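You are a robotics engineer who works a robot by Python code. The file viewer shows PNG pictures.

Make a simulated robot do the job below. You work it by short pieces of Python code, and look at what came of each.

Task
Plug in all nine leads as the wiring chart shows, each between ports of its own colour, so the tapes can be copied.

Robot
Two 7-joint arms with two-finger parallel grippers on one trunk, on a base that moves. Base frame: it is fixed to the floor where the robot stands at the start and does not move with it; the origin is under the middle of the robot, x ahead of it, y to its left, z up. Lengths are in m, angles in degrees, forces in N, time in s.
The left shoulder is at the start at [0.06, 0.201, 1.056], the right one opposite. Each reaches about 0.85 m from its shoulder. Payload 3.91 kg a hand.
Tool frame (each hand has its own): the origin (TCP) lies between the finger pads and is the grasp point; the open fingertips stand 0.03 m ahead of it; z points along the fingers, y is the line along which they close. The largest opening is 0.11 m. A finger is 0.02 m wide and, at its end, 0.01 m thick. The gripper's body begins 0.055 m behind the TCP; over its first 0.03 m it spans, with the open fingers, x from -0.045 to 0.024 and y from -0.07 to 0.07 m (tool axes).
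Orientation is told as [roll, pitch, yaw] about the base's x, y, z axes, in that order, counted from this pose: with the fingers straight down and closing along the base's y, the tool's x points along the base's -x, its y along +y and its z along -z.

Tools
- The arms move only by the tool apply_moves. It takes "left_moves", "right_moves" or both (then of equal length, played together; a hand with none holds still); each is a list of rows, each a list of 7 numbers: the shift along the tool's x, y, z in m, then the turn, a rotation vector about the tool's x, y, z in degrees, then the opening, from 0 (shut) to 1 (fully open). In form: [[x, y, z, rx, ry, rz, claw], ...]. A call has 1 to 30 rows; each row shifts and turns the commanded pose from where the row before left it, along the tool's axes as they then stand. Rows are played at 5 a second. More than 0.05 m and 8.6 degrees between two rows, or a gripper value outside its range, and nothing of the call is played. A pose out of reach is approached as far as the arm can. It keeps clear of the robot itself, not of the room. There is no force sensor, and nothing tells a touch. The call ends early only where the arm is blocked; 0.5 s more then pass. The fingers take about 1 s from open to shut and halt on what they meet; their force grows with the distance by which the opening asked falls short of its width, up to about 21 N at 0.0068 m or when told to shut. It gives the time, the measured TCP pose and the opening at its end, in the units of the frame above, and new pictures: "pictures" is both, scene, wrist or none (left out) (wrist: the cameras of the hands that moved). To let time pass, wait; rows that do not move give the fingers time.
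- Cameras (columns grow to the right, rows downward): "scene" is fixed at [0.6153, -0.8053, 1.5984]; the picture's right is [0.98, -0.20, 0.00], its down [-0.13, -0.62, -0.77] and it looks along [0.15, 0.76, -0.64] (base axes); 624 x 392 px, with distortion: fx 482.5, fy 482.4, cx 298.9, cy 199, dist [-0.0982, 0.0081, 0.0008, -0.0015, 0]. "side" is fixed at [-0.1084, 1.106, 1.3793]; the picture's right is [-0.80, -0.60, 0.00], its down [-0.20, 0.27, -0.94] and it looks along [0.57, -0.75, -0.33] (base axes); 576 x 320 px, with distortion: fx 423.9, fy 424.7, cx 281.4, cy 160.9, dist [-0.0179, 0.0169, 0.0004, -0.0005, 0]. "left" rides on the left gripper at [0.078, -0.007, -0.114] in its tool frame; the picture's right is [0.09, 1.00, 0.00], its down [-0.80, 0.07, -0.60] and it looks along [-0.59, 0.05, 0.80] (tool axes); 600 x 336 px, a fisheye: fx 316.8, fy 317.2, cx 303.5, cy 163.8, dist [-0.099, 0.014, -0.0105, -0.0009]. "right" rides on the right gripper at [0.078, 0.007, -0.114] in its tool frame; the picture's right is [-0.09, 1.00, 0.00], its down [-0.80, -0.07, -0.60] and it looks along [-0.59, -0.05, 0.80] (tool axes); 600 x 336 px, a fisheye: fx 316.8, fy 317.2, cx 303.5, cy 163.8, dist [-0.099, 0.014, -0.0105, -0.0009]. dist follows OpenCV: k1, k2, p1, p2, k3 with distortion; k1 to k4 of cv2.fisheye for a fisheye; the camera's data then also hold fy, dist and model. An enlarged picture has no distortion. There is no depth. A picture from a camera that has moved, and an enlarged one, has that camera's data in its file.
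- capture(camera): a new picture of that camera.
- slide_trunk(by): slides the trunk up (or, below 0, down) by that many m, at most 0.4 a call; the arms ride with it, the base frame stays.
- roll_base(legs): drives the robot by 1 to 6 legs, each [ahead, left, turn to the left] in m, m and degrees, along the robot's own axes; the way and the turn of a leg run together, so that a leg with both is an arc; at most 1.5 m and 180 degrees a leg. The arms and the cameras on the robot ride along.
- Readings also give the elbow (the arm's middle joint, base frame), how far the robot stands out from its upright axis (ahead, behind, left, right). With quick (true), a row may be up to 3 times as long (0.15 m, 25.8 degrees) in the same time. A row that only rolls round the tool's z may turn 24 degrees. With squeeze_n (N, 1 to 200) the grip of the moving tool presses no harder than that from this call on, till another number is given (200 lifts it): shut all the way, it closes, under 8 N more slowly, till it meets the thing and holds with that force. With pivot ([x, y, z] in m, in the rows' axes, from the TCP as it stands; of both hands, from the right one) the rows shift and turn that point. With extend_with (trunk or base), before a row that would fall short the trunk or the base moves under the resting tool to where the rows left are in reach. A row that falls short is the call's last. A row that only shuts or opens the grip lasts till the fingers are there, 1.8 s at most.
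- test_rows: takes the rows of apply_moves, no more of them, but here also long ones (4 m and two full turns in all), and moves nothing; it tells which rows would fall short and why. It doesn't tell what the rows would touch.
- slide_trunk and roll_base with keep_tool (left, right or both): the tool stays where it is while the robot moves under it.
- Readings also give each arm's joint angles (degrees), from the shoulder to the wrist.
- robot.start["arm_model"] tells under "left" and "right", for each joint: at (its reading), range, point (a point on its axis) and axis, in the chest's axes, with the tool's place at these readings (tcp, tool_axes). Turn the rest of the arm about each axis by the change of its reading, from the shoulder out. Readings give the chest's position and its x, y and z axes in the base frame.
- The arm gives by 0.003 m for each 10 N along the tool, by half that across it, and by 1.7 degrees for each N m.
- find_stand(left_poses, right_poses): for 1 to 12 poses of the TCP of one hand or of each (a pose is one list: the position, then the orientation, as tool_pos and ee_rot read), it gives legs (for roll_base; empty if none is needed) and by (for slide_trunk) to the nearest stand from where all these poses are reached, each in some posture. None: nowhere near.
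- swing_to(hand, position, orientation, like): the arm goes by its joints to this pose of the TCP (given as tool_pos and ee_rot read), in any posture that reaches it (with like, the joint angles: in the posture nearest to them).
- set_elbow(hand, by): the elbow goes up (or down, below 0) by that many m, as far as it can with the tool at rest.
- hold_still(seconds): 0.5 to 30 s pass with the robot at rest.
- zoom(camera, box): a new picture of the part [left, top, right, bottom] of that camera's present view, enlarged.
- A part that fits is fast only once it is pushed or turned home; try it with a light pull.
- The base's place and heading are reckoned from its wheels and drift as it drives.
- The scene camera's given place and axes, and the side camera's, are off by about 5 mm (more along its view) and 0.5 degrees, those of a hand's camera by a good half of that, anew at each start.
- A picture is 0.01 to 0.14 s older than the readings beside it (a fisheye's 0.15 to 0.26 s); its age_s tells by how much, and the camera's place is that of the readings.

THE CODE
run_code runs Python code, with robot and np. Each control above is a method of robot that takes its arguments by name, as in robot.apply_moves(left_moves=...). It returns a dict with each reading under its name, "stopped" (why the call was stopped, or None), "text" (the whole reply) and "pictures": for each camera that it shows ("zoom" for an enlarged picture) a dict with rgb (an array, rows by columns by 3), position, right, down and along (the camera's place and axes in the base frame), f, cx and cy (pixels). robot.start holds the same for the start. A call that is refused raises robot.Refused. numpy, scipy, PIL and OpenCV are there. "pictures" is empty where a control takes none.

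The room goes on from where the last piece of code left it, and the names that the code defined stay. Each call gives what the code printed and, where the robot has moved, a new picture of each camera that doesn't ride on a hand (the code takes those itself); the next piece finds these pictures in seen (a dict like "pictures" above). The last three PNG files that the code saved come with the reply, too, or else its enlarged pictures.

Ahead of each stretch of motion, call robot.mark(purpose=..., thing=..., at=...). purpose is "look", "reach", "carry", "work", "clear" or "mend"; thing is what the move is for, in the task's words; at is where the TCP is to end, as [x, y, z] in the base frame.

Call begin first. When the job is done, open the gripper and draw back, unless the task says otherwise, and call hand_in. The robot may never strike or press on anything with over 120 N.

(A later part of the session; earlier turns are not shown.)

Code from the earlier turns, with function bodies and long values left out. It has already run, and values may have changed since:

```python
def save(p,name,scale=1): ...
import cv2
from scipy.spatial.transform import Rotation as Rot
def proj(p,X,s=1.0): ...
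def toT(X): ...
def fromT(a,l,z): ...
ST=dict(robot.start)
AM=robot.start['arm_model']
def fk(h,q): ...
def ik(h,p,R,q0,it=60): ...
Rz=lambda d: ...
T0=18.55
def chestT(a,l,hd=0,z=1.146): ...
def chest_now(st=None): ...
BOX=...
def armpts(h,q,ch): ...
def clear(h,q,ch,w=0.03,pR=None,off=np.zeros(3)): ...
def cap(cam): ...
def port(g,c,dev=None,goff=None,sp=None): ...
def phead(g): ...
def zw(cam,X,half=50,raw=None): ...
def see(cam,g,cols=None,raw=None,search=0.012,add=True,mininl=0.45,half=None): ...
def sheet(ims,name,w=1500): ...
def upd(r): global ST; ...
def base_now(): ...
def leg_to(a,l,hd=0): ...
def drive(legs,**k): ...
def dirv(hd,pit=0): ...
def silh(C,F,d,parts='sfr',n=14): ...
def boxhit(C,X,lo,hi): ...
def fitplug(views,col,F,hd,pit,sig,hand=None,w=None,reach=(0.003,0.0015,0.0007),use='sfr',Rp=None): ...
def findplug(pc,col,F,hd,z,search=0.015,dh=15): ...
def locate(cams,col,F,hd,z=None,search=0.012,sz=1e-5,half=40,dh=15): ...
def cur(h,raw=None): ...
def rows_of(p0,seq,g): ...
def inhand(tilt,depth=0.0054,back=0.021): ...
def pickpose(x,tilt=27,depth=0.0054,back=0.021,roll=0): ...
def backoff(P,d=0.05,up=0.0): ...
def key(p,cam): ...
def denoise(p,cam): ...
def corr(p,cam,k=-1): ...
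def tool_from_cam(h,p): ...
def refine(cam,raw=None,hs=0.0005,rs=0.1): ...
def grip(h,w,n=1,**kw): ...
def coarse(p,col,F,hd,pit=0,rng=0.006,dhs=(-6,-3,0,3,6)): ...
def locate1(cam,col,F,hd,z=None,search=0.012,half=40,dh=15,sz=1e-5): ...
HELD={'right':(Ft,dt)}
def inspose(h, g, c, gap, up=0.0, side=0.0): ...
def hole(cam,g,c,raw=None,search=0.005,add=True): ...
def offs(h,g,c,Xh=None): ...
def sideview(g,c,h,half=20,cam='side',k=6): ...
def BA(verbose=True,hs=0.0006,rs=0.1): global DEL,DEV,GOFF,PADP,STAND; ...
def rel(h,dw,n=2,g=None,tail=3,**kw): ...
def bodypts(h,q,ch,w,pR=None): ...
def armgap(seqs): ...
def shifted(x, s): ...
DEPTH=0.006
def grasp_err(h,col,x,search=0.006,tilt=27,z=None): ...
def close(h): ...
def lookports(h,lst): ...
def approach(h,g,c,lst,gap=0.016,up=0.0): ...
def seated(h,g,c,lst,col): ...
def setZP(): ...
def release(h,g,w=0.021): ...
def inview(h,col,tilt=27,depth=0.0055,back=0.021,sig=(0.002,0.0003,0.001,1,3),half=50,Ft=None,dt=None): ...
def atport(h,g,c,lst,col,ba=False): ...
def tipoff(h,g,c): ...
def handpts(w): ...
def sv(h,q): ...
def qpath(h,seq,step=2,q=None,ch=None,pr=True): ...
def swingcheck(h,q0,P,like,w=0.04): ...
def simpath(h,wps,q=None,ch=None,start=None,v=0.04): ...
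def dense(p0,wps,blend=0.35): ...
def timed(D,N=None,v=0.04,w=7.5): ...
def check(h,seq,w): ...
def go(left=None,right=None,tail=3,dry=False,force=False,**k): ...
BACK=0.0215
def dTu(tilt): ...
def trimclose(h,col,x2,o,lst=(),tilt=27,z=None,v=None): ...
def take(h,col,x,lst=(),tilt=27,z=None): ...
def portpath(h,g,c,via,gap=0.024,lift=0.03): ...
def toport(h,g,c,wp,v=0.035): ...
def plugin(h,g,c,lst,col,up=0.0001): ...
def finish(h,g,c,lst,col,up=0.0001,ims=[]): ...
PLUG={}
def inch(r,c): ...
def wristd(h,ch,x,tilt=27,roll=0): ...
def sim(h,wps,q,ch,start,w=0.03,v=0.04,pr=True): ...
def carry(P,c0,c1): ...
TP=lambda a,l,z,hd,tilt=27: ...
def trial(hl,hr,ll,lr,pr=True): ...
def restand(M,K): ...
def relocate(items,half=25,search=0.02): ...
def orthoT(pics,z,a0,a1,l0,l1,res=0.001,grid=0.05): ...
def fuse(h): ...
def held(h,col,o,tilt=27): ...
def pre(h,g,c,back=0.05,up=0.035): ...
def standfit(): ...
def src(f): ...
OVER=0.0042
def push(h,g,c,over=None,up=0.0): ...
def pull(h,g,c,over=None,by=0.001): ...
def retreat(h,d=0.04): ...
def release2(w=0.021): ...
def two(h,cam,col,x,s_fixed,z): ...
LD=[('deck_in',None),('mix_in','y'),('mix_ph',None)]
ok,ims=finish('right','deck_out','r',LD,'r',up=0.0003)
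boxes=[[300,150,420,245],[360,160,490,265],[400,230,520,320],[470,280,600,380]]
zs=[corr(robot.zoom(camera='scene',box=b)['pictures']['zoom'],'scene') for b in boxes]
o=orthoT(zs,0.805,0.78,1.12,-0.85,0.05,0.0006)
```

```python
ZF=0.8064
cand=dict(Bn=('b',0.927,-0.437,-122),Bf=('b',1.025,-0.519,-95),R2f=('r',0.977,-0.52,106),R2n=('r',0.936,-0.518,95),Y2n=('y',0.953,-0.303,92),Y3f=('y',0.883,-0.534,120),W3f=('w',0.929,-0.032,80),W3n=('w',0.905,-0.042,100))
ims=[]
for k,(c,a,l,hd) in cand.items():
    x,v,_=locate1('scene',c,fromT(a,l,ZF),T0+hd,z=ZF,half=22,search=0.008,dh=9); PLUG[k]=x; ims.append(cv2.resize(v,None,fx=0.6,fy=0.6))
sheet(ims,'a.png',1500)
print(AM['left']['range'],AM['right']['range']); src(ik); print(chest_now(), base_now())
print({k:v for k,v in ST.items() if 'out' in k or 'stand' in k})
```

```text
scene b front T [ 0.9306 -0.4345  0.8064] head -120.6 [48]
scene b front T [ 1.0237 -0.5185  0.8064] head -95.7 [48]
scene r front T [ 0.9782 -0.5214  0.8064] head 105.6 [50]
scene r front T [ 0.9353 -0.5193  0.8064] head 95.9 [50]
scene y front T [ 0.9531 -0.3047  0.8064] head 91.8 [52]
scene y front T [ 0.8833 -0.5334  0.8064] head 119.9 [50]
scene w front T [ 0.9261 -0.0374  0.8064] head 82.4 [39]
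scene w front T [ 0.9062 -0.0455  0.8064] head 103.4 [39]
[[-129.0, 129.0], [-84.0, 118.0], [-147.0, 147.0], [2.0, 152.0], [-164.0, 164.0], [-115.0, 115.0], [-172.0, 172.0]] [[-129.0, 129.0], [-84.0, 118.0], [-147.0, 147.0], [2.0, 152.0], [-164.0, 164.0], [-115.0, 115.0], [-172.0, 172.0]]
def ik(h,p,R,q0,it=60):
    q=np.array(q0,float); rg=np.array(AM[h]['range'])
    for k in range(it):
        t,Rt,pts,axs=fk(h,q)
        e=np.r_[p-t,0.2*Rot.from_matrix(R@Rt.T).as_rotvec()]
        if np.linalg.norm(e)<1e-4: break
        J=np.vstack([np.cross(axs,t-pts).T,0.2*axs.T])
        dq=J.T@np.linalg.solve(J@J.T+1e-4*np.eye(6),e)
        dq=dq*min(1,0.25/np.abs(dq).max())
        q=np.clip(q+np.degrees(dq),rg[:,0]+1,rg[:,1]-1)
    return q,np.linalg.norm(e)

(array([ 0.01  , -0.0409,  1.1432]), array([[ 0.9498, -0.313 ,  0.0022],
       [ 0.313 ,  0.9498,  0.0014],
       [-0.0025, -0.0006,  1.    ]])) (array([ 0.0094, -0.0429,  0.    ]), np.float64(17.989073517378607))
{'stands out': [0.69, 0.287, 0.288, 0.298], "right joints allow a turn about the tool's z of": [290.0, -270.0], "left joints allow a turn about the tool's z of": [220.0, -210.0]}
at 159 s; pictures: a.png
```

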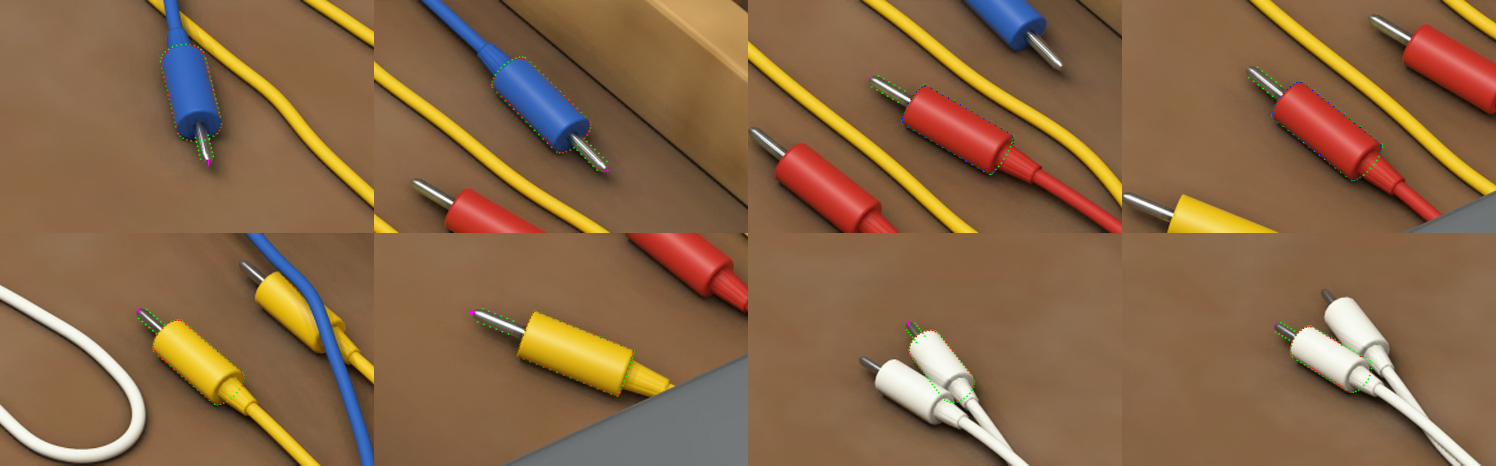

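```python
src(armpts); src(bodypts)
qL=np.array(ST['left_joint angles']); qR=np.array(ST['right_joint angles'])
print(fk('right',qR)[2][:2], fk('left',qL)[2][:2])
for a,l in[(0.34,-0.38),(0.36,-0.38),(0.38,-0.38),(0.36,-0.41)]:
    ch=chestT(a,l,0,1.143); print('--',a,l)
    for h,k,q0 in(('right','R2f',[10,46,-8,79,-5,25,-22]),('left','Bn',[-7,50,-8,83,-32,24,22]),('right','Y3f',[10,46,-8,79,-5,25,-22])):
        t,Rt,_,_=fk(h,np.array(q0,float)); S=(ch[1]@t+ch[0]+[0,0,0.15],ch[1]@Rt); q,_=ik(h,ch[1].T@(S[0]-ch[0]),ch[1].T@S[1],q0)
        P=pickpose(PLUG[k],27,DEPTH,BACK); print(k,end=' '); sim(h,[(P[0]+[0,0,0.16],P[1]),backoff(P,0.035),P],q,ch,S)
z=robot.zoom(camera='side',box=[376,60,576,320])['pictures']['zoom']; z2=robot.zoom(camera='scene',box=[0,120,260,392])['pictures']['zoom']
sheet([z['rgb'],z2['rgb']],'a.png',1500)
```

```text
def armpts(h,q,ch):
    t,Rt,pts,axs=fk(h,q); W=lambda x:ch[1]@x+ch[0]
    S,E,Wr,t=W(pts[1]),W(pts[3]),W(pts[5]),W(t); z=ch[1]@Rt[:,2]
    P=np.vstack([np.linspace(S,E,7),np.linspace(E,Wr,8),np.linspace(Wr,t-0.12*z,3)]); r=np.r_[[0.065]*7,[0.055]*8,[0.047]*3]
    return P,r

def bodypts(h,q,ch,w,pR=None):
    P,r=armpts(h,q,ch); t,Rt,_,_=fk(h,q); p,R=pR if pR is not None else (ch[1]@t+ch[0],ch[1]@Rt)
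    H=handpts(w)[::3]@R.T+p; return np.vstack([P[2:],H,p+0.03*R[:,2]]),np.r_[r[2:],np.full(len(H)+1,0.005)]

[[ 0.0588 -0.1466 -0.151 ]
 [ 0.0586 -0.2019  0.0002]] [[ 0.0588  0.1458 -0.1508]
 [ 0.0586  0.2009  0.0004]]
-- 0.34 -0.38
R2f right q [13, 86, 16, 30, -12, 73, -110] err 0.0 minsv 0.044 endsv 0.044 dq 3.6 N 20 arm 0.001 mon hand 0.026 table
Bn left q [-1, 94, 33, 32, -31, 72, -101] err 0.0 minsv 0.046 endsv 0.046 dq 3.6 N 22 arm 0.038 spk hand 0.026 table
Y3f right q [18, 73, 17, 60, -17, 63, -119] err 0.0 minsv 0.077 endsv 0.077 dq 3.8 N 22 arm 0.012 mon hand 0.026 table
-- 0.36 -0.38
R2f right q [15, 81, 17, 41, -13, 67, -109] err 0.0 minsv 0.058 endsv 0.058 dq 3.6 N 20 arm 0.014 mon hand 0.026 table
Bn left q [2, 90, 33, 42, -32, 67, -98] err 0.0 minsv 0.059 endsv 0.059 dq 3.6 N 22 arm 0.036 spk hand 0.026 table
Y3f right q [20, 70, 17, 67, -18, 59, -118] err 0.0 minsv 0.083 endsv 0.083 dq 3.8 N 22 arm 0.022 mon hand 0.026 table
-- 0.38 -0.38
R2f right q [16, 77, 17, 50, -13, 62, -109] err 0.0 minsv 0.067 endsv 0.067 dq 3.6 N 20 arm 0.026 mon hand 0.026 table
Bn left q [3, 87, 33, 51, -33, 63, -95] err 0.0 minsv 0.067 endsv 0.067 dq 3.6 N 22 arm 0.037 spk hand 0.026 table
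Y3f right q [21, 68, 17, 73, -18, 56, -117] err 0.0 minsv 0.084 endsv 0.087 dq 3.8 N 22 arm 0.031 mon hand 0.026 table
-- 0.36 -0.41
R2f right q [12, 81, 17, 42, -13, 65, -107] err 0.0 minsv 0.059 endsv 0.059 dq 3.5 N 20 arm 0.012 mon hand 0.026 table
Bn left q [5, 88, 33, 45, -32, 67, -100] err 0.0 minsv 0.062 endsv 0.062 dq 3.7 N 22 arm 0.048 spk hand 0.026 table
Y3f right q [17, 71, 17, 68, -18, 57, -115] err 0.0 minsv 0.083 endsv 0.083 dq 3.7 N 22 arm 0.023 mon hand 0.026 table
at 159 s; pictures: a.png
```

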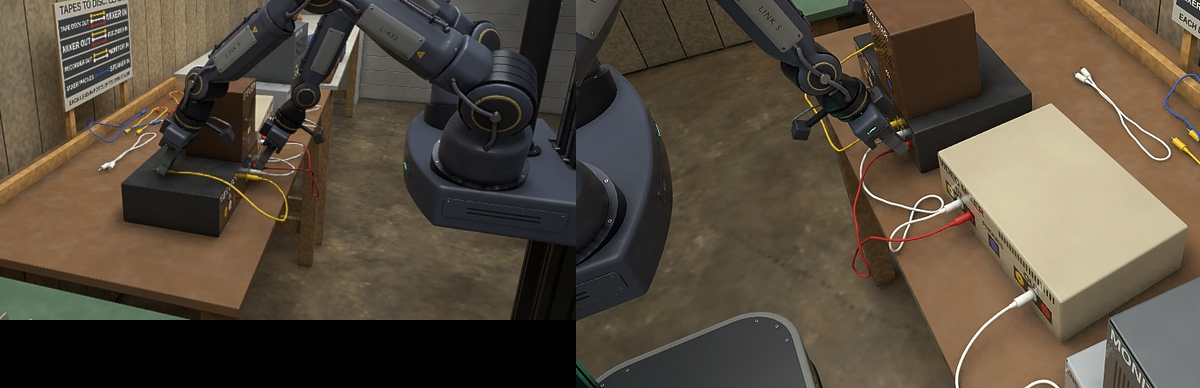

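```python
def boxedges(b):
    a,l,yaw,ha,hl,z0,z1=b; R=Rz(yaw); C=np.array([[sa*ha,sl*hl,0] for sa,sl in((-1,-1),(-1,1),(1,1),(1,-1))])@R.T+[a,l,0]
    E=[]
    for i in range(4):
        p,q=C[i],C[(i+1)%4]
        E+=[(fromT(p[0],p[1],z1),fromT(q[0],q[1],z1)),(fromT(p[0],p[1],z0),fromT(p[0],p[1],z1))]
    return E
def drawboxes(pc,keys,k=2):
    im=cv2.resize(pc['rgb'],None,fx=k,fy=k,interpolation=cv2.INTER_CUBIC)
    for n in keys:
        for p,q in boxedges(BOX[n]):
            for u,v in proj(pc,np.linspace(p,q,40)): cv2.circle(im,(int((u+.5)*k),int((v+.5)*k)),1,(0,255,0),-1)
    return im
sheet([drawboxes(corr(cap('scene'),'scene'),['mon','mix','spk','rec']),drawboxes(corr(robot.zoom(camera='side',box=[230,50,410,150])['pictures']['zoom'],'side'),['mon','spk'])],'a.png',1300)
```

```text
at 159 s; pictures: a.png
```

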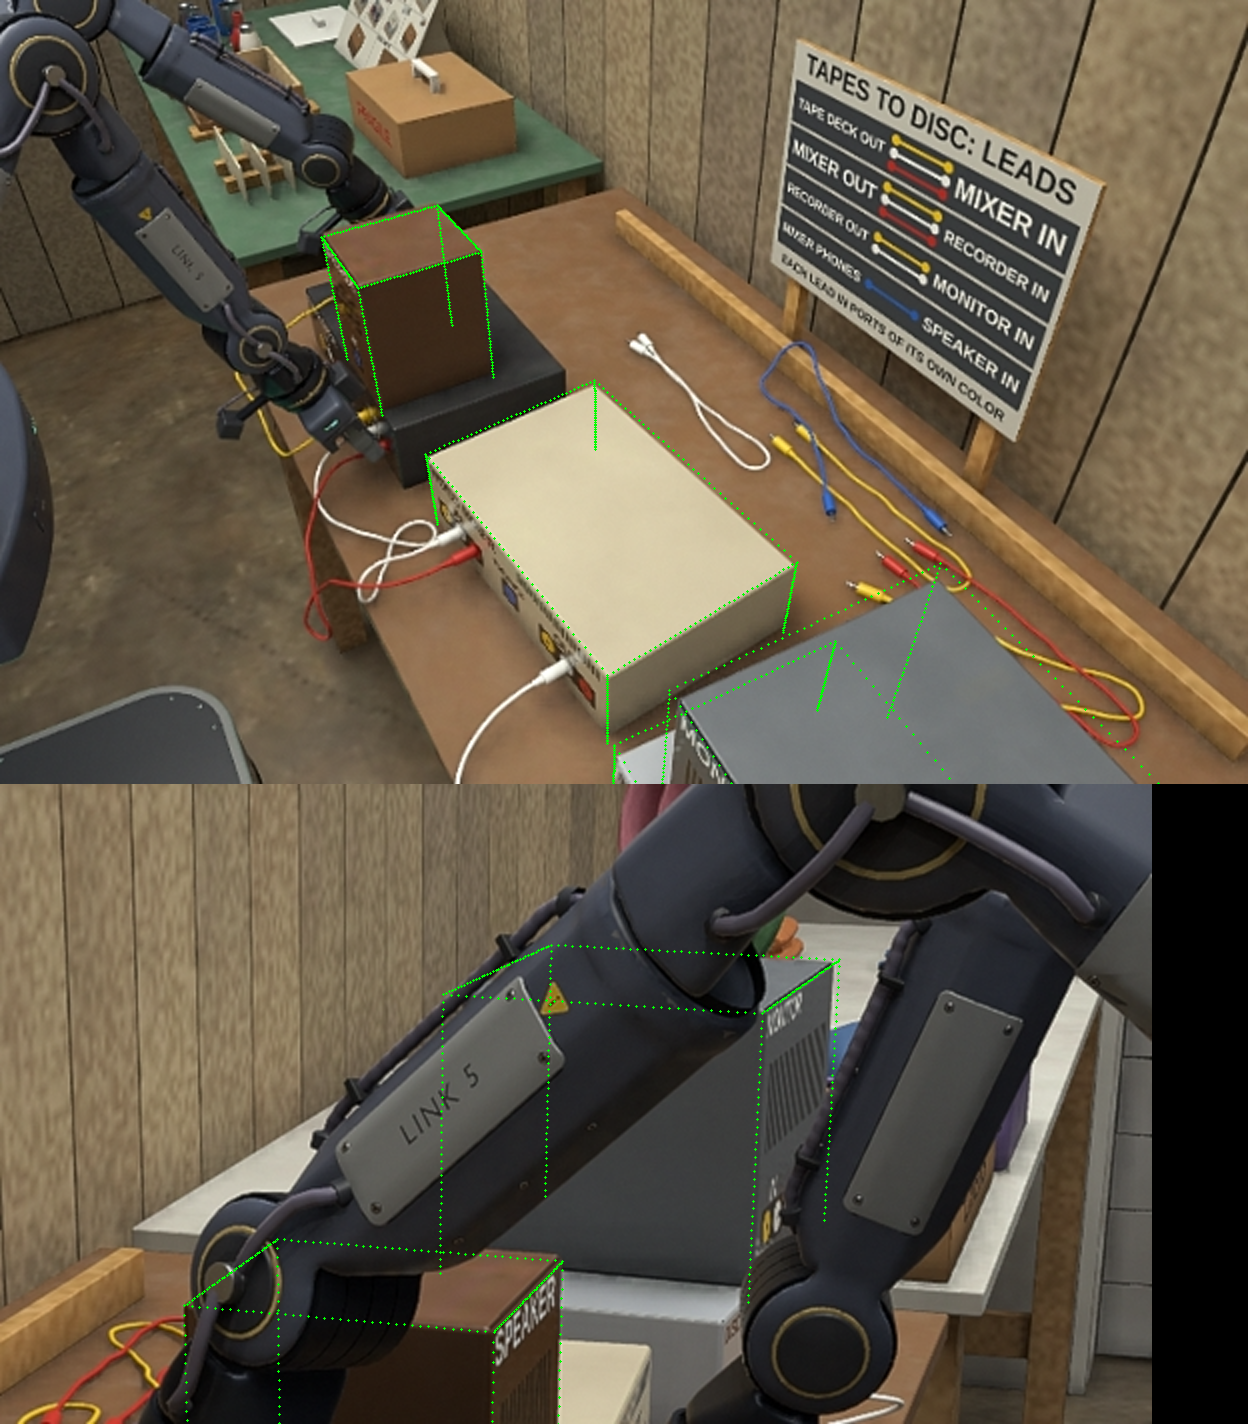

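```python
for a,l,hd in[(0.365,-0.38,0),(0.365,-0.36,0),(0.365,-0.34,0),(0.36,-0.36,5),(0.36,-0.36,-5)]:
    ch=chestT(a,l,hd,1.143); print('--',a,l,hd)
    for h,k,q0 in(('right','R2f',[10,46,-8,79,-5,25,-22]),('right','R2f',[10,46,-25,79,10,25,-22]),('left','Bn',[-7,50,-8,83,-32,24,22]),('left','Bn',[-7,50,-30,83,0,24,22])):
        t,Rt,_,_=fk(h,np.array(q0,float)); S=(ch[1]@t+ch[0]+[0,0,0.15],ch[1]@Rt); q,_=ik(h,ch[1].T@(S[0]-ch[0]),ch[1].T@S[1],q0)
        P=pickpose(PLUG[k],27,DEPTH,BACK); print(k,end=' '); q,_=sim(h,[(P[0]+[0,0,0.16],P[1]),backoff(P,0.035),P],q,ch,S); print('     elbow',toT(armpts(h,q,ch)[0][6]))
```

```text
-- 0.365 -0.38 0
R2f right q [15, 80, 17, 44, -13, 66, -109] err 0.0 minsv 0.061 endsv 0.061 dq 3.6 N 20 arm 0.017 mon hand 0.026 table
     elbow [ 0.7445 -0.6846  1.1702]
R2f right q [11, 79, 6, 44, -1, 65, -114] err 0.0 minsv 0.061 endsv 0.061 dq 3.3 N 23 arm 0.033 mon hand 0.026 table
     elbow [ 0.7489 -0.6654  1.1818]
Bn left q [2, 89, 33, 44, -32, 66, -97] err 0.0 minsv 0.061 endsv 0.061 dq 3.6 N 22 arm 0.036 spk hand 0.026 table
     elbow [ 0.7613 -0.1661  1.1446]
Bn left q [-3, 87, 18, 44, -15, 63, -104] err 0.0 minsv 0.061 endsv 0.061 dq 3.3 N 27 arm 0.05 spk hand 0.026 table
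     elbow [ 0.7605 -0.1891  1.1682]
-- 0.365 -0.36 0
R2f right q [17, 79, 16, 43, -13, 67, -111] err 0.0 minsv 0.059 endsv 0.059 dq 3.7 N 20 arm 0.018 mon hand 0.026 table
     elbow [ 0.7418 -0.6732  1.1686]
R2f right q [13, 79, 5, 43, -1, 67, -115] err 0.0 minsv 0.059 endsv 0.059 dq 3.3 N 23 arm 0.035 mon hand 0.026 table
     elbow [ 0.7467 -0.6544  1.1799]
Bn left q [0, 91, 33, 42, -32, 66, -96] err 0.0 minsv 0.058 endsv 0.058 dq 3.5 N 22 arm 0.029 spk hand 0.026 table
     elbow [ 0.7615 -0.1626  1.1405]
Bn left q [-5, 88, 19, 42, -15, 64, -102] err 0.0 minsv 0.058 endsv 0.058 dq 3.3 N 27 arm 0.039 spk hand 0.026 table
     elbow [ 0.7601 -0.1841  1.1628]
-- 0.365 -0.34 0
R2f right q [18, 79, 16, 41, -13, 69, -113] err 0.0 minsv 0.058 endsv 0.058 dq 3.8 N 20 arm 0.021 mon hand 0.026 table
     elbow [ 0.7391 -0.6611  1.1662]
R2f right q [15, 79, 5, 41, -1, 68, -117] err 0.0 minsv 0.058 endsv 0.058 dq 3.4 N 23 arm 0.038 mon hand 0.026 table
     elbow [ 0.7444 -0.6428  1.1771]
Bn left q [-3, 93, 34, 39, -31, 67, -96] err 0.0 minsv 0.055 endsv 0.055 dq 3.4 N 22 arm 0.021 spk hand 0.026 table
     elbow [ 0.7608 -0.16    1.1356]
Bn left q [-7, 90, 19, 39, -15, 65, -101] err 0.0 minsv 0.055 endsv 0.055 dq 3.2 N 27 arm 0.03 spk hand 0.026 table
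     elbow [ 0.7588 -0.1798  1.1565]
-- 0.36 -0.36 5
R2f right q [23, 75, 16, 48, -12, 65, -112] err 0.0 minsv 0.065 endsv 0.065 dq 4.0 N 19 arm 0.029 mon hand 0.026 table
     elbow [ 0.7497 -0.6762  1.1808]
R2f right q [18, 75, 5, 48, 1, 64, -117] err 0.0 minsv 0.065 endsv 0.065 dq 3.6 N 22 arm 0.046 mon hand 0.026 table
     elbow [ 0.7553 -0.6551  1.1928]
Bn left q [-8, 97, 35, 29, -31, 73, -100] err 0.0 minsv 0.042 endsv 0.042 dq 3.3 N 23 arm 0.026 spk hand 0.026 table
     elbow [ 0.7366 -0.1858  1.12  ]
Bn left q [-12, 96, 20, 29, -15, 71, -104] err 0.0 minsv 0.042 endsv 0.042 dq 3.1 N 28 arm 0.035 spk hand 0.026 table
     elbow [ 0.7356 -0.2005  1.1357]
-- 0.36 -0.36 -5
R2f right q [10, 87, 17, 31, -13, 74, -111] err 0.0 minsv 0.045 endsv 0.045 dq 3.6 N 20 arm 0.004 mon hand 0.026 table
     elbow [ 0.7265 -0.6564  1.1422]
R2f right q [7, 86, 6, 31, -2, 73, -115] err 0.0 minsv 0.045 endsv 0.045 dq 3.3 N 23 arm 0.019 mon hand 0.026 table
     elbow [ 0.7299 -0.6428  1.1507]
Bn left q [6, 87, 32, 48, -31, 63, -95] err 0.0 minsv 0.065 endsv 0.065 dq 3.6 N 22 arm 0.033 spk hand 0.026 table
     elbow [ 0.7736 -0.1551  1.1511]
Bn left q [0, 84, 18, 48, -14, 61, -102] err 0.0 minsv 0.065 endsv 0.065 dq 3.3 N 27 arm 0.045 spk hand 0.026 table
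     elbow [ 0.7719 -0.1802  1.1762]
at 159 s; pictures: none, as the robot has not moved
```

```python
wr=[retreat('right'),TP(0.44,-0.17,0.99,8,27),TP(0.47,-0.33,1.06,35,27),TP(0.54,-0.43,1.08,55,27)]
wl=portpath('left','mix_in','y',[TP(0.56,0.115,0.99,-2,27),TP(0.43,0.05,0.985,0,27),TP(0.41,-0.13,0.96,2,27),pre('left','mix_in','y')],lift=0.035)
seqs=go(left=wl,right=wr,gr=0.03,dry=True,v=0.04); armgap(seqs); qpath('right',seqs['right'],3); qpath('left',seqs['left'],3)
```

```text
left rows 19 ik 0.0 q [-60, 87, -26, 67, -16, 31, 72] arm 0.06 spk hand 0.032 spk
right rows 19 ik 0.0001 q [30, 32, 8, 74, 5, 61, -83] arm 0.038 spk hand 0.016 spk
every row is in reach
arm gap 0.085
0 [-42, 66, -31, 107, 14, -5, 12] 0.0 sv 0.075
3 [-45, 53, -34, 117, 10, -3, 8] 0.0 sv 0.073
6 [-42, 37, -37, 124, 2, 2, 1] 0.0 sv 0.063
9 [-14, 22, -18, 121, -8, 13, -20] 0.0001 sv 0.041
12 [15, 18, 2, 110, 1, 29, -52] 0.0 sv 0.056
15 [26, 24, 7, 92, 5, 47, -73] 0.0 sv 0.087
18 [30, 32, 8, 74, 5, 61, -83] 0.0 sv 0.09
0 [-7, 57, -8, 76, -31, 24, 24] 0.0 sv 0.065
3 [-17, 44, -16, 97, -34, 17, 32] 0.0 sv 0.055
6 [-43, 41, -35, 118, -37, 7, 50] 0.0 sv 0.049
9 [-64, 50, -39, 120, -28, 7, 63] 0.0 sv 0.065
12 [-70, 62, -32, 106, -21, 17, 71] 0.0 sv 0.081
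15 [-68, 77, -28, 82, -16, 28, 75] 0.0 sv 0.087
18 [-60, 87, -26, 67, -16, 31, 72] 0.0 sv 0.08
at 159 s; pictures: scene, side
```

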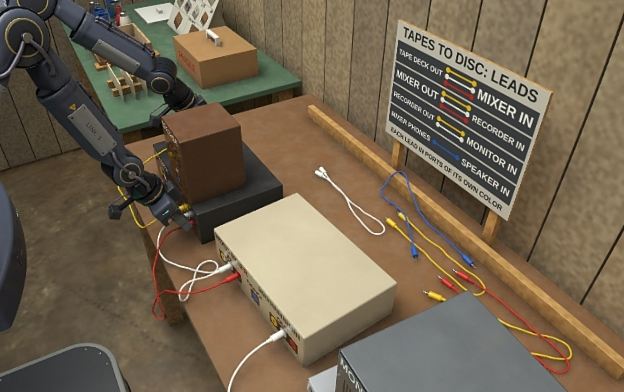

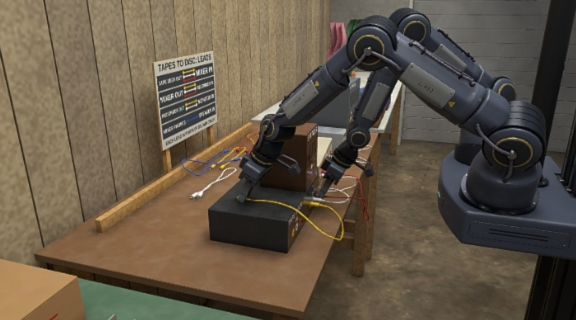

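```python
def drivecheck(Q,legsT,n=12,w=0.03,z=None):
    # Q: {hand:q}; legsT: list of (a,l,hd) stands
    z=z or chest_now()[0][2]; out={}
    for (s0,s1) in zip(legsT[:-1],legsT[1:]):
        for t in np.linspace(0,1,n):
            s=np.array(s0)*(1-t)+np.array(s1)*t; ch=chestT(*s,z)
            for h,q in Q.items():
                a,b=clear(h,np.array(q,float),ch,w); out[h+'arm']=min(out.get(h+'arm',(9,)),(float(a[0]),a[1])); out[h+'hand']=min(out.get(h+'hand',(9,)),(float(b[0]),b[1]))
    print(out)
def baseT():
    p,h=base_now(); t=toT(p); return (float(t[0]),float(t[1]),float(h-T0))
print(baseT())
wr=[retreat('right'),TP(0.445,-0.14,0.99,8,27),TP(0.48,-0.21,1.09,35,27),TP(0.53,-0.22,1.14,60,27)]
p,R=cur('left'); wl=[(p+[0,0,0.035],R),TP(0.56,0.118,0.99,-2,27),TP(0.43,0.11,0.975,2,27)]
seqs=go(left=wl,right=wr,gr=0.024,dry=True,v=0.04); armgap(seqs); q1=qpath('right',seqs['right'],3); q2=qpath('left',seqs['left'],3)
drivecheck(dict(right=q1,left=q2),[baseT(),(0.0,-0.375,0)]); drivecheck(dict(right=q1),[(0.0,-0.375,0),(0.365,-0.375,0)])
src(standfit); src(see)
```

```text
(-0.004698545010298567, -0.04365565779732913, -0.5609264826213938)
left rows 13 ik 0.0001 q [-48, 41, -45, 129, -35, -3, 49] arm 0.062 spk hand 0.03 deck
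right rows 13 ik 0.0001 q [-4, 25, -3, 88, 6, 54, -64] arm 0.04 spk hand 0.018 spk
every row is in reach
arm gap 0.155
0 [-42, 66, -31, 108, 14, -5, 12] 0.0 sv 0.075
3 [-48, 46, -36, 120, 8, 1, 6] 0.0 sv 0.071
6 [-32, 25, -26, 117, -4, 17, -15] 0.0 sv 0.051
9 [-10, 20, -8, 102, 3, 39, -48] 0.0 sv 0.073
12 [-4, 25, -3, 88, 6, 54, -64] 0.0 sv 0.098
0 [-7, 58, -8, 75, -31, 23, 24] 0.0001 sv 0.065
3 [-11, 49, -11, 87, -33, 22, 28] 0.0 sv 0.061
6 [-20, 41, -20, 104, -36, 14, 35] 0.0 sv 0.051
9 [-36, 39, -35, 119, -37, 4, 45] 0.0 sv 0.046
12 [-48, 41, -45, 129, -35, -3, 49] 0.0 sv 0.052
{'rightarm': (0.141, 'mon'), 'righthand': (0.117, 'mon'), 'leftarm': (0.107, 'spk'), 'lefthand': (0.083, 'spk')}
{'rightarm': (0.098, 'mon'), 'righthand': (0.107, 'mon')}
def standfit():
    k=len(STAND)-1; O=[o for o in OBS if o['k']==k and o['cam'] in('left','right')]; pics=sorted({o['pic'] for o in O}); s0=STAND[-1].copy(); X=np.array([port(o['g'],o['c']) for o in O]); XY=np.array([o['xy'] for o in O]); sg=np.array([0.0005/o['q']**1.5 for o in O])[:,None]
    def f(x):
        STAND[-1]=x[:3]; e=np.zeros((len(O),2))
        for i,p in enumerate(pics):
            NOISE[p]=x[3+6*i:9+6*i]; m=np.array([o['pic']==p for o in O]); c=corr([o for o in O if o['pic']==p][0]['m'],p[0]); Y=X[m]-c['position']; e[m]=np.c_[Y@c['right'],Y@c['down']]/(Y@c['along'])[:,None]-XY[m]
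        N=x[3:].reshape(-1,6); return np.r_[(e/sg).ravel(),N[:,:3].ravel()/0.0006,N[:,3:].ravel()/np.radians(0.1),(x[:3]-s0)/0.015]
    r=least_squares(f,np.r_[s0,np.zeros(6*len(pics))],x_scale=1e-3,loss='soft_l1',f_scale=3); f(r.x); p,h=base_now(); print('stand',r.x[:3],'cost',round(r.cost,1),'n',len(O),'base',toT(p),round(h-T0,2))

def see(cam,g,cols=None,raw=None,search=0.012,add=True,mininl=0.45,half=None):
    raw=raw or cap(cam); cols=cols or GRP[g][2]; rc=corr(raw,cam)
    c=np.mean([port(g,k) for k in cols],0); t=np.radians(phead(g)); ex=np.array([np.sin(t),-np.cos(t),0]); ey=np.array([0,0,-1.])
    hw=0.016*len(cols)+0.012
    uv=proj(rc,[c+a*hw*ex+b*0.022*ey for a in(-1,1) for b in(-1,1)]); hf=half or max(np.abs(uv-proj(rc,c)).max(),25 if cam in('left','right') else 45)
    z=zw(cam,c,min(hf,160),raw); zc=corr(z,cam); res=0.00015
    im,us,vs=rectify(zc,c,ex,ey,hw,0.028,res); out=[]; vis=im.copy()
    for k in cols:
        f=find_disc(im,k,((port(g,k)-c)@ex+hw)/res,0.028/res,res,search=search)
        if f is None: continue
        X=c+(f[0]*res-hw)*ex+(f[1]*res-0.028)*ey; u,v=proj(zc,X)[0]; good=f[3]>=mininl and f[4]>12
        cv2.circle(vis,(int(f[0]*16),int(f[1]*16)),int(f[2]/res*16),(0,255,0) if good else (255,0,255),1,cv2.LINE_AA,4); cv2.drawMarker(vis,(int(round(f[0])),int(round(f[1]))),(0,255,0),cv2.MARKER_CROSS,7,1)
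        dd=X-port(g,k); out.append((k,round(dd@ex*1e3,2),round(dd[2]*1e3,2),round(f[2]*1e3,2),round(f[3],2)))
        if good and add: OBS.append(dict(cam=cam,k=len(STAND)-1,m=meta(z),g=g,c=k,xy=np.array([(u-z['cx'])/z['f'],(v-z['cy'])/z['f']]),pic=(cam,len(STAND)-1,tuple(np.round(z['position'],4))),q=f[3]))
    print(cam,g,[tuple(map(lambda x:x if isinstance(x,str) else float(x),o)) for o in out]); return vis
at 159 s; pictures: scene, side
```

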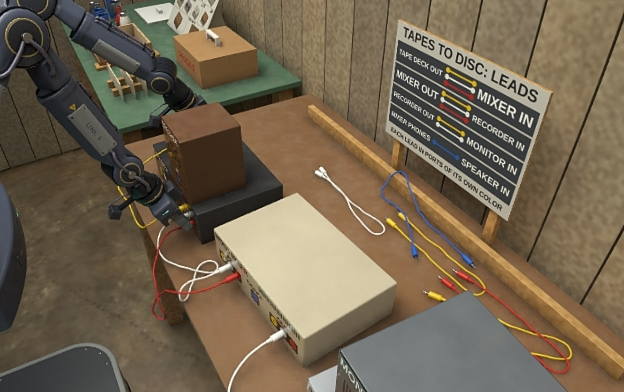

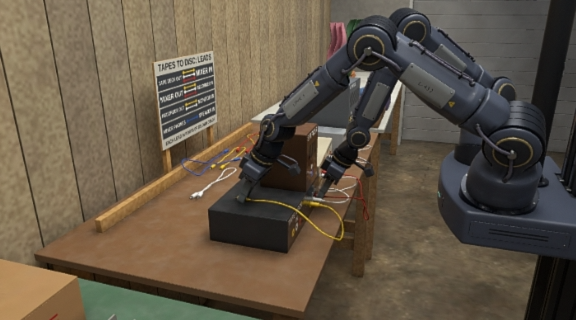

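```python
release('right','deck_out')
robot.mark(purpose='carry',thing='yellow lead to the mixer IN',at=wl[-1][0].round(3).tolist())
r=go(left=wl,right=wr,gr=0.024,v=0.04,tail=0); print(r['stopped'])
robot.mark(purpose='carry',thing='yellow lead to the mixer IN',at=fromT(0.435,-0.22,0.975).round(3).tolist())
r=drive([leg_to(0.0,-0.375,0)]); print(r['stopped'])
upd(robot.hold_still(seconds=0.5))
sheet([cap('left')['rgb'],cap('right')['rgb']],'a.png',1200)
```

```text
right width 0.0211
left rows 13 ik 0.0001 q [-48, 41, -45, 129, -35, -3, 49] arm 0.062 spk hand 0.03 deck
right rows 13 ik 0.0001 q [-4, 25, -3, 88, 6, 54, -64] arm 0.042 spk hand 0.02 spk
left err mm [ 0.9 -0.2 -0.7] deg [-0.12  0.06 -0.31]
left T [0.4308 0.1095 0.9743] rpy [ -0.1 -26.9  20.3] w 0.0112 q [-47.2, 40.0, -44.9, 128.5, -32.7, -2.8, 45.8] chest z 1.142 t 163.2
right err mm [ 0.9  3.  -1.4] deg [-0.04  0.28 -0.32]
right T [ 0.5318 -0.2174  1.1386] rpy [  0.3 -26.9  78.1] w 0.024 q [-6.1, 25.0, -5.1, 88.0, 6.7, 54.2, -63.9] chest z 1.142 t 163.2
None
base [-0.0011 -0.3848  0.    ] 0.14 t 165.4
None
at 167 s; pictures: scene, side, a.png
```

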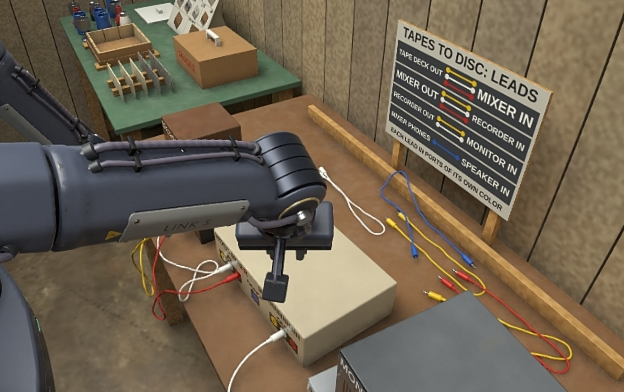

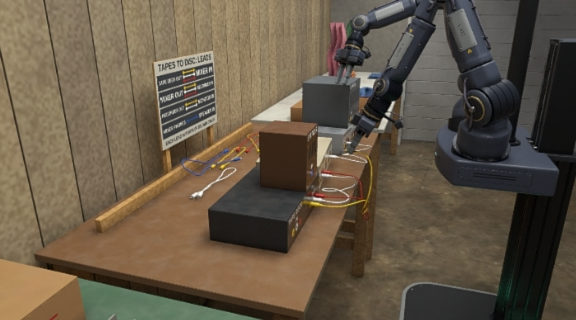

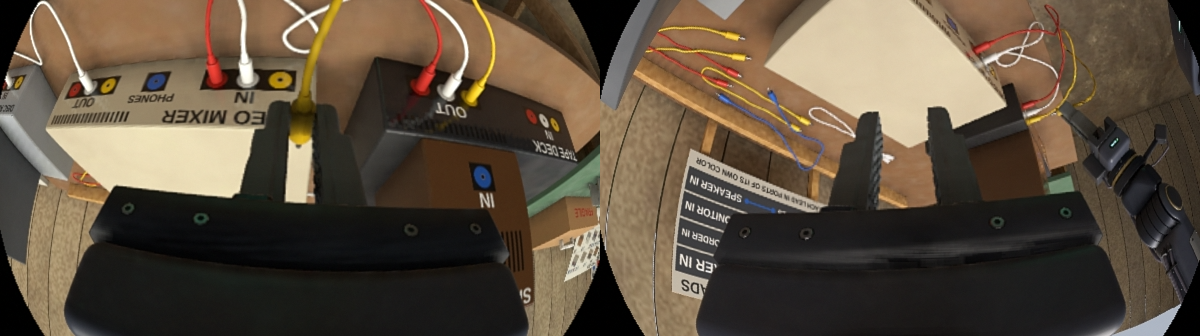

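```python
raw=cap('left')
ims=[see('left',g,c,raw=raw,search=0.014) for g,c in[('mix_in','y'),('mix_ph',None),('mix_out','y'),('mix_out','r'),('spk_in',None),('deck_in',None)]]
standfit()
zt=corr(robot.zoom(camera='right',box=[20,0,190,130])['pictures']['zoom'],'right')
sheet(ims,'a.png',1600); save(zt['rgb'],'b.png')
```

```text
left mix_in [('y', -2.87, -0.54, 11.09, 1.0)]
left mix_ph [('b', -2.95, -0.38, 11.11, 1.0)]
left mix_out [('y', -3.16, -0.34, 11.05, 1.0)]
left mix_out [('r', -3.09, -0.39, 11.07, 1.0)]
left spk_in [('b', -3.28, -0.56, 11.13, 1.0)]
left deck_in [('y', -4.85, -1.29, 11.27, 1.0), ('w', -4.61, -1.3, 11.2, 1.0), ('r', -4.4, -1.28, 11.16, 1.0)]
stand [ 0.0025 -0.0059 -0.0054] cost 1.4 n 8 base [-0.0028 -0.3843  0.    ] -0.06
at 167 s; pictures: a.png, b.png
```

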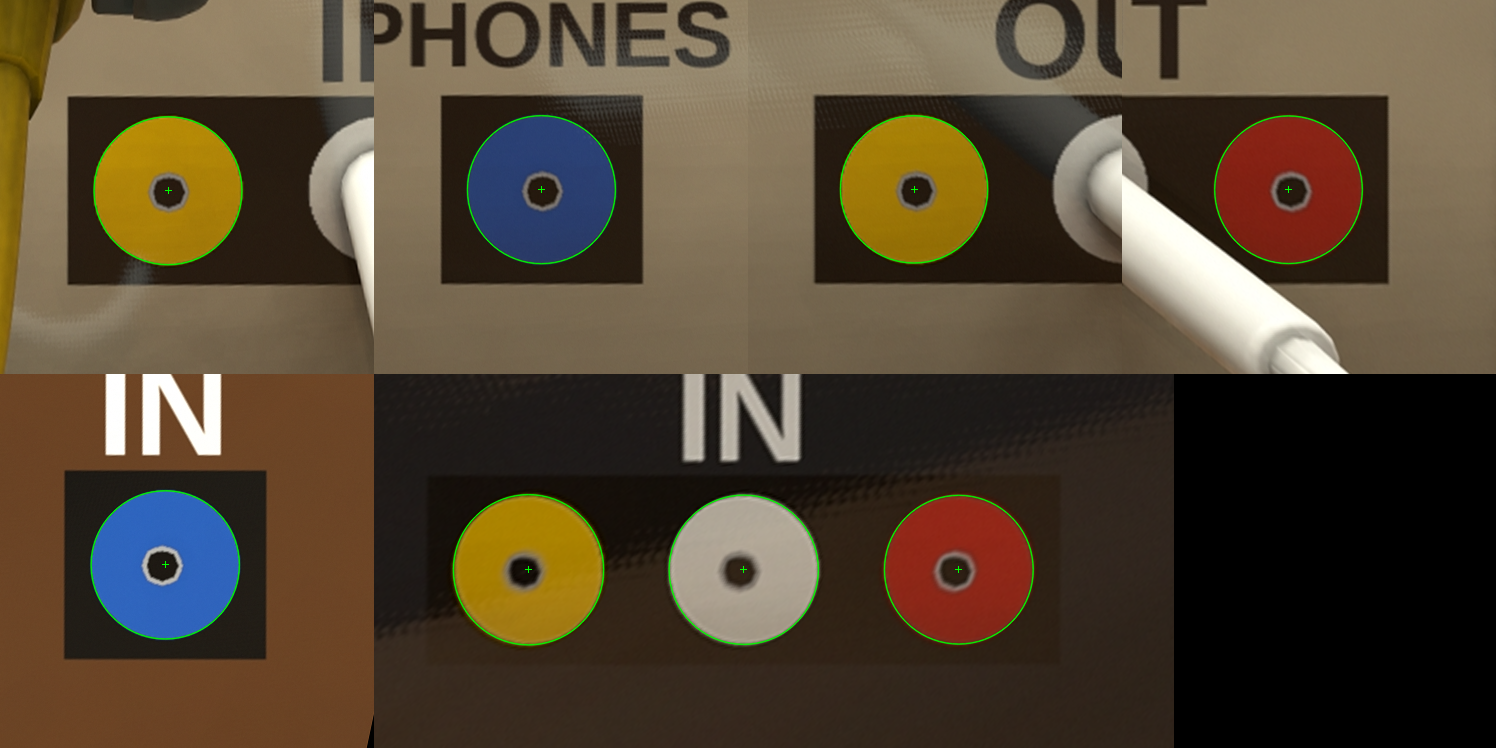

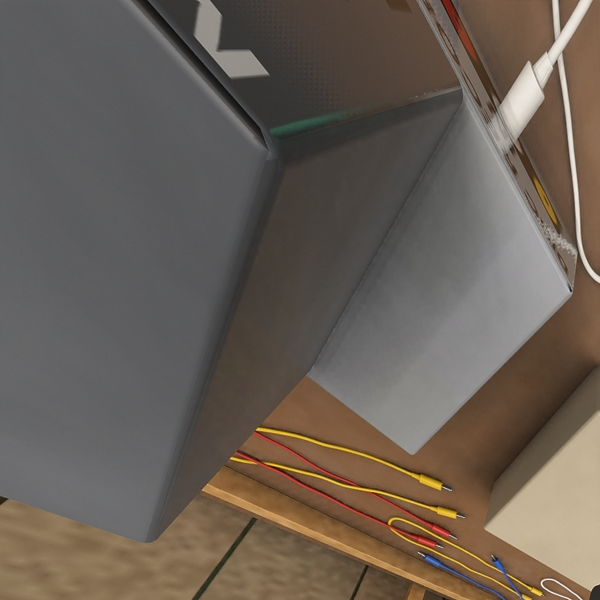

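```python
zs=[zw('right',fromT(a,l,0.805),22) for a,l in[(0.95,-0.62),(0.96,-0.74),(0.88,-0.6)]]
save(orthoT([corr(z,'right') for z in zs],0.803,0.80,1.06,-0.85,-0.48,0.0004),'b.png')
wl=portpath('left','mix_in','y',[pre('left','mix_in','y')],lift=0)
r=toport('left','mix_in','y',wl); print(r['stopped'])
LM=[('mix_ph',None),('mix_out','y'),('deck_in',None)]
ims=atport('left','mix_in','y',LM,'y'); sheet(ims,'a.png',1600)
```

```text
left rows 7 ik 0.0 q [-37, 66, -40, 113, -26, -13, 51] arm 0.079 mix hand 0.039 mix
left err mm [-0.2 -1.5 -1.6] deg [-0.16  0.14  0.12]
left T [ 0.4945 -0.2469  0.8598] rpy [ -0.1 -27.   23.2] w 0.0112 q [-37.2, 66.3, -39.2, 113.1, -24.2, -13.3, 49.4] chest z 1.1429 t 168.7
None
left mix_in y hole off right,up mm 0.65 0.33 r 2.26 q 1.0
left mix_ph [('b', 0.51, 0.48, 11.1, 1.0)]
left mix_out [('y', 0.42, 0.47, 11.02, 1.0)]
left deck_in [('y', -1.58, -0.32, 11.22, 1.0), ('w', -1.3, -0.25, 11.2, 1.0), ('r', -1.07, -0.21, 11.21, 1.0)]
refine left [-0.19  0.89 -0.35] [ 0.02  0.01 -0.11] res 0.06
left in hand: dF(along,side,up) mm [ 0.16  0.1  -0.09] dyaw 0.09 dpitch -0.07 [39]
left tip to port: along -11.33 left 0.66 up -1.56 | yaw 0.17 pitch -0.23
at 169 s; pictures: scene, side, b.png, a.png
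```

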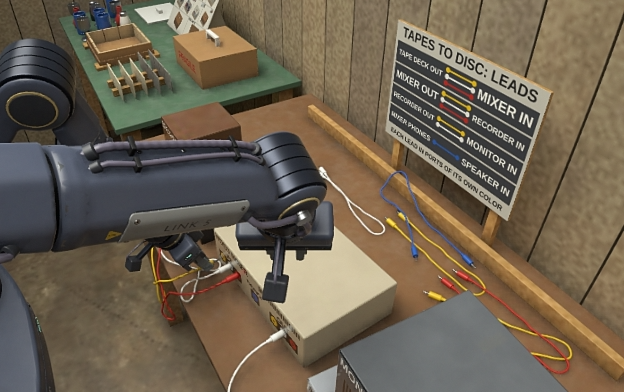

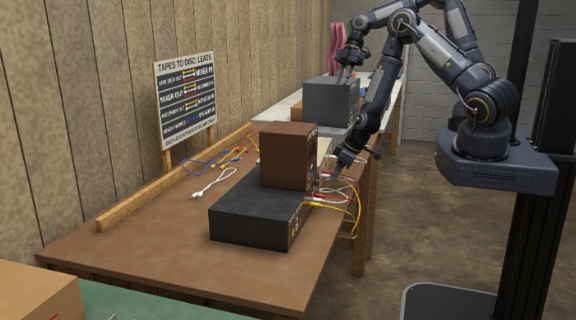

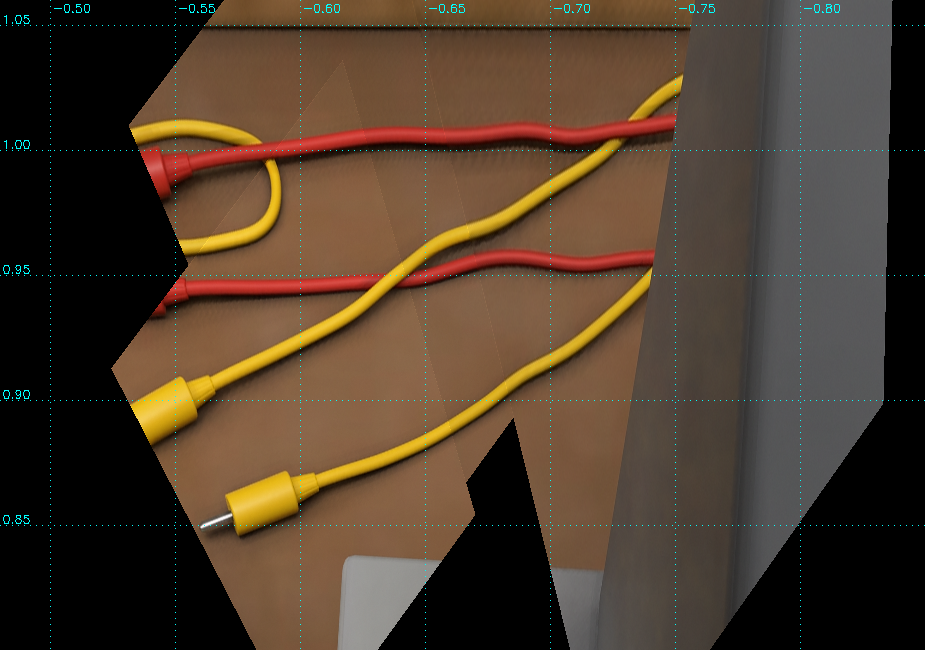

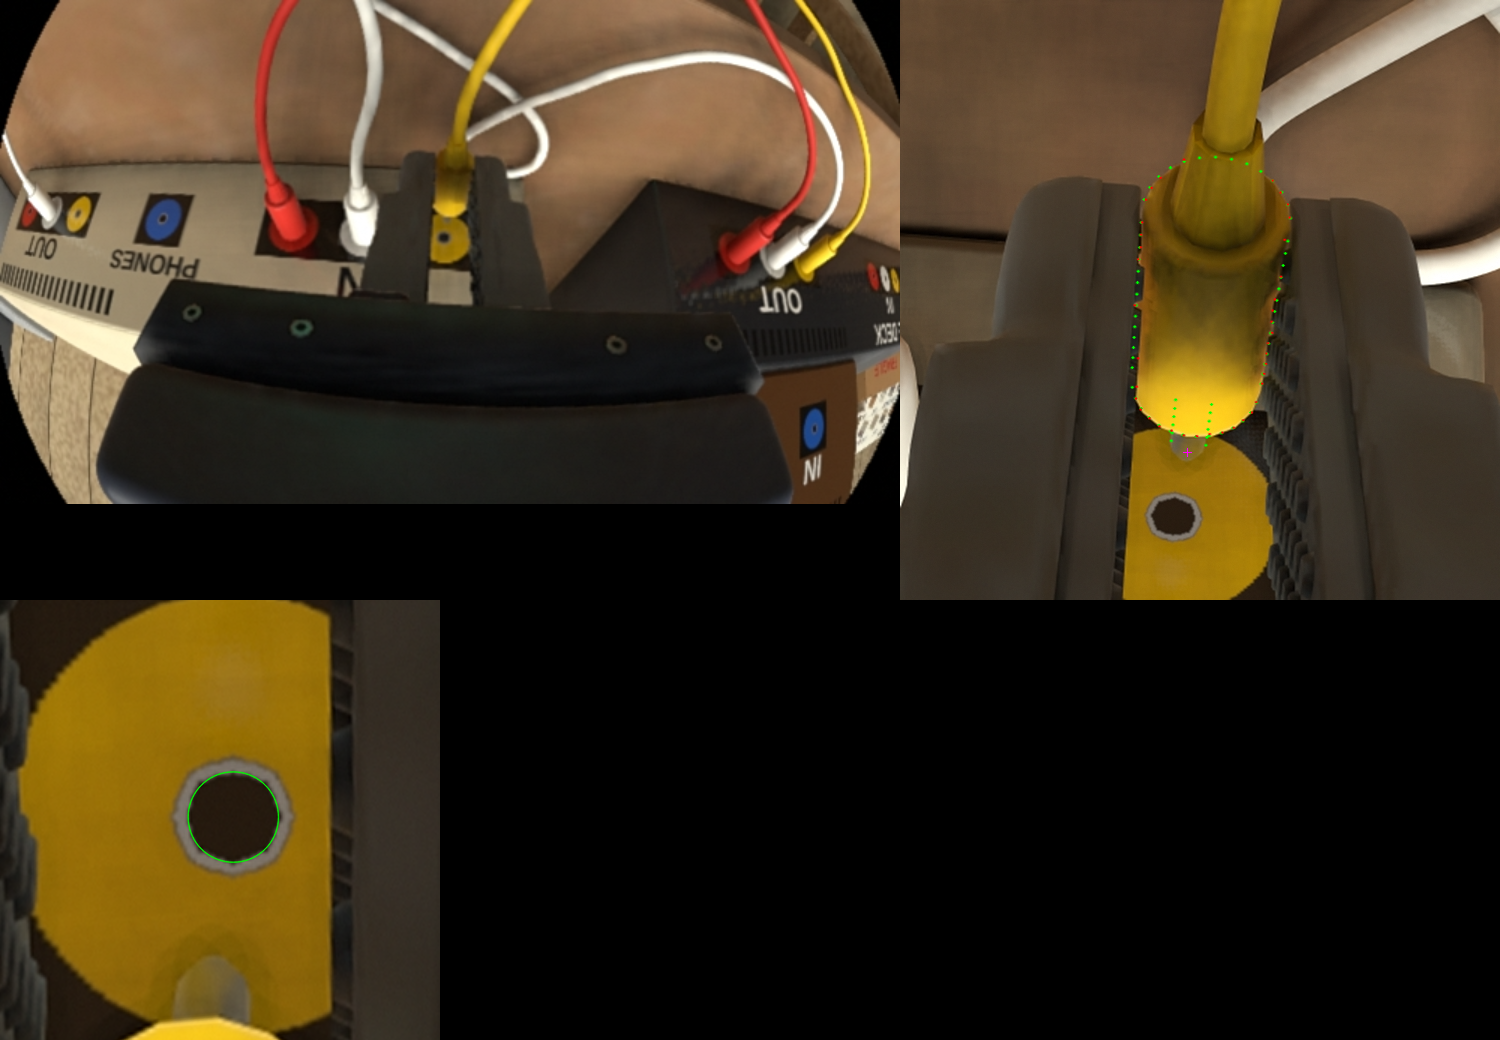

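```python
def plugin(h,g,c,lst,col,up=0.0003):
    P2=inspose(h,g,c,0.0168,up); p,R=cur(h); Ft,dt=HELD[h]
    if np.degrees(Rot.from_matrix(P2[1]@R.T).magnitude())<0.6: P2=(P2[0]+P2[1]@(Ft+0.007*dt)-R@(Ft+0.007*dt),R)
    go(**{h:[P2]},N=2); Xh,q,hv=hole(h,g,c); lookports(h,lst); refine(h,hs=0.0008); offs(h,g,c); e=tipoff(h,g,c)
    if np.hypot(e[1],e[2]-up)>(0.0014 if e[0]<-0.0018 else 0.0009) or e[0]>-0.0002: print('NOT CENTRED'); return False,[hv]
    return finish(h,g,c,lst,col,up,[hv])
ok,ims=plugin('left','mix_in','y',LM,'y',up=0.0003); print(ok)
sheet(ims,'a.png',1700)
```

```text
left rows 2 ik 0.0001 q [-36, 66, -38, 111, -25, -12, 49] arm 0.074 mix hand 0.032 mix
left err mm [ 0.6 -1.6  0.5] deg [-0.08 -0.    0.04]
left T [ 0.5023 -0.2468  0.8624] rpy [ -0.1 -27.   23.2] w 0.0112 q [-36.1, 65.4, -38.4, 111.3, -25.1, -11.3, 49.1] chest z 1.1429 t 170.3
left mix_in y hole off right,up mm 0.18 0.47 r 2.37 q 0.76
left mix_ph [('b', -0.14, 0.41, 11.07, 1.0)]
left mix_out [('y', -0.3, 0.3, 11.02, 1.0)]
left deck_in [('y', 0.36, 1.01, 11.14, 0.68), ('w', 0.37, 0.97, 11.11, 1.0), ('r', 0.33, 0.94, 11.11, 1.0)]
refine left [-0.35  0.25 -0.31] [-0.09 -0.01 -0.03] res 0.06
left tip to port: along -1.8 left -0.49 up 1.72 | yaw 0.14 pitch -0.15
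NOT CENTRED
False
at 170 s; pictures: scene, side, a.png
```

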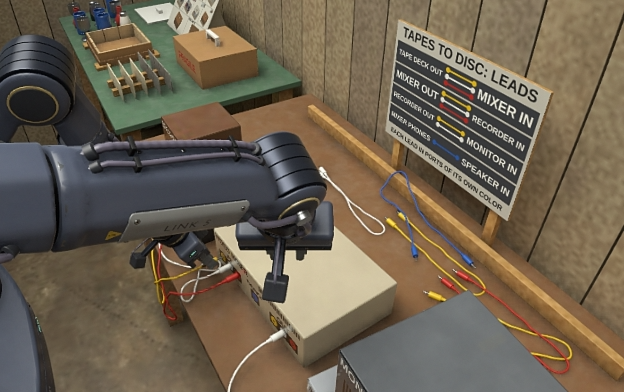

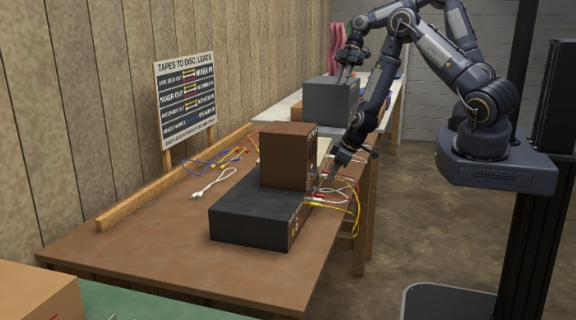

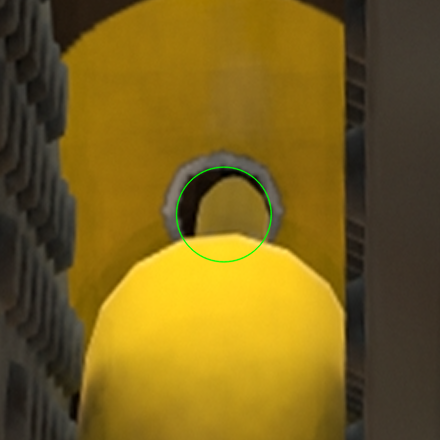

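```python
def push(h,g,c,over=None,up=0.0):
    over=over or OVER
    p,R=cur(h); Ft,dt=HELD[h]; d=dirv(phead(g)); F=p+R@Ft; e=port(g,c)+[0,0,up]-(F+0.014*(R@dt)); al=e@d; lat=e-al*d
    tot=al+0.014+0.0003+over
    if np.linalg.norm(lat)>0.0009: first=max(al-0.0012,0.0003); st=[lat+first*d,0.002*d]; rest=tot-first-0.002
    else: first=max(al-0.0005,0.0005); st=[lat+first*d]; rest=tot-first
    st+=[rest*k*d+[0,0,u] for k,u in zip((0.28,0.3,0.24,0.18),(0,0.0001,0.0001,0.0001))]
    robot.mark(purpose='work',thing='press the plug home in '+g,at=(p+lat+(tot-over)*d).round(3).tolist())
    return upd(robot.apply_moves(**{h+'_moves':[[*map(float,R.T@s),0,0,0,0.] for s in st]+[[0.]*7]*3}))
ok,ims=finish('left','mix_in','y',LM,'y',up=0.0004); print(ok)
sheet(ims,'a.png',1700)
```

```text
left mix_ph [('b', 0.69, -0.57, 11.11, 1.0)]
left mix_out [('y', 0.83, -0.63, 11.08, 1.0)]
left deck_in [('w', 1.22, -0.4, 11.07, 0.59), ('r', 1.05, -0.41, 11.09, 1.0)]
refine left [-0.14  0.44  0.48] [ 0.01 -0.01  0.04] res 0.01
left in hand: dF(along,side,up) mm [ 0.   -0.05 -0.05] dyaw 0.02 dpitch -0.03 [36]
left SEAT 0.21 (home ~ +0.1, short ~ -2) | along -0.05 left 0.03 up 0.17 pitch -1.04
left mix_ph [('b', 0.12, -0.02, 11.07, 1.0)]
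left mix_out [('y', 0.09, -0.15, 11.04, 1.0)]
left deck_in [('w', 3.44, 0.64, 11.01, 0.56), ('r', 3.02, 0.58, 11.02, 1.0)]
refine left [-0.62  0.08  0.25] [-0.02 -0.01  0.07] res 0.02
left in hand: dF(along,side,up) mm [ 0.02 -0.04 -0.04] dyaw 0.04 dpitch 0.0 [38]
left SEAT 0.16 (home ~ +0.1, short ~ -2) | along -0.01 left -0.04 up 0.11 pitch -0.6
True
at 173 s; pictures: scene, side, a.png
```

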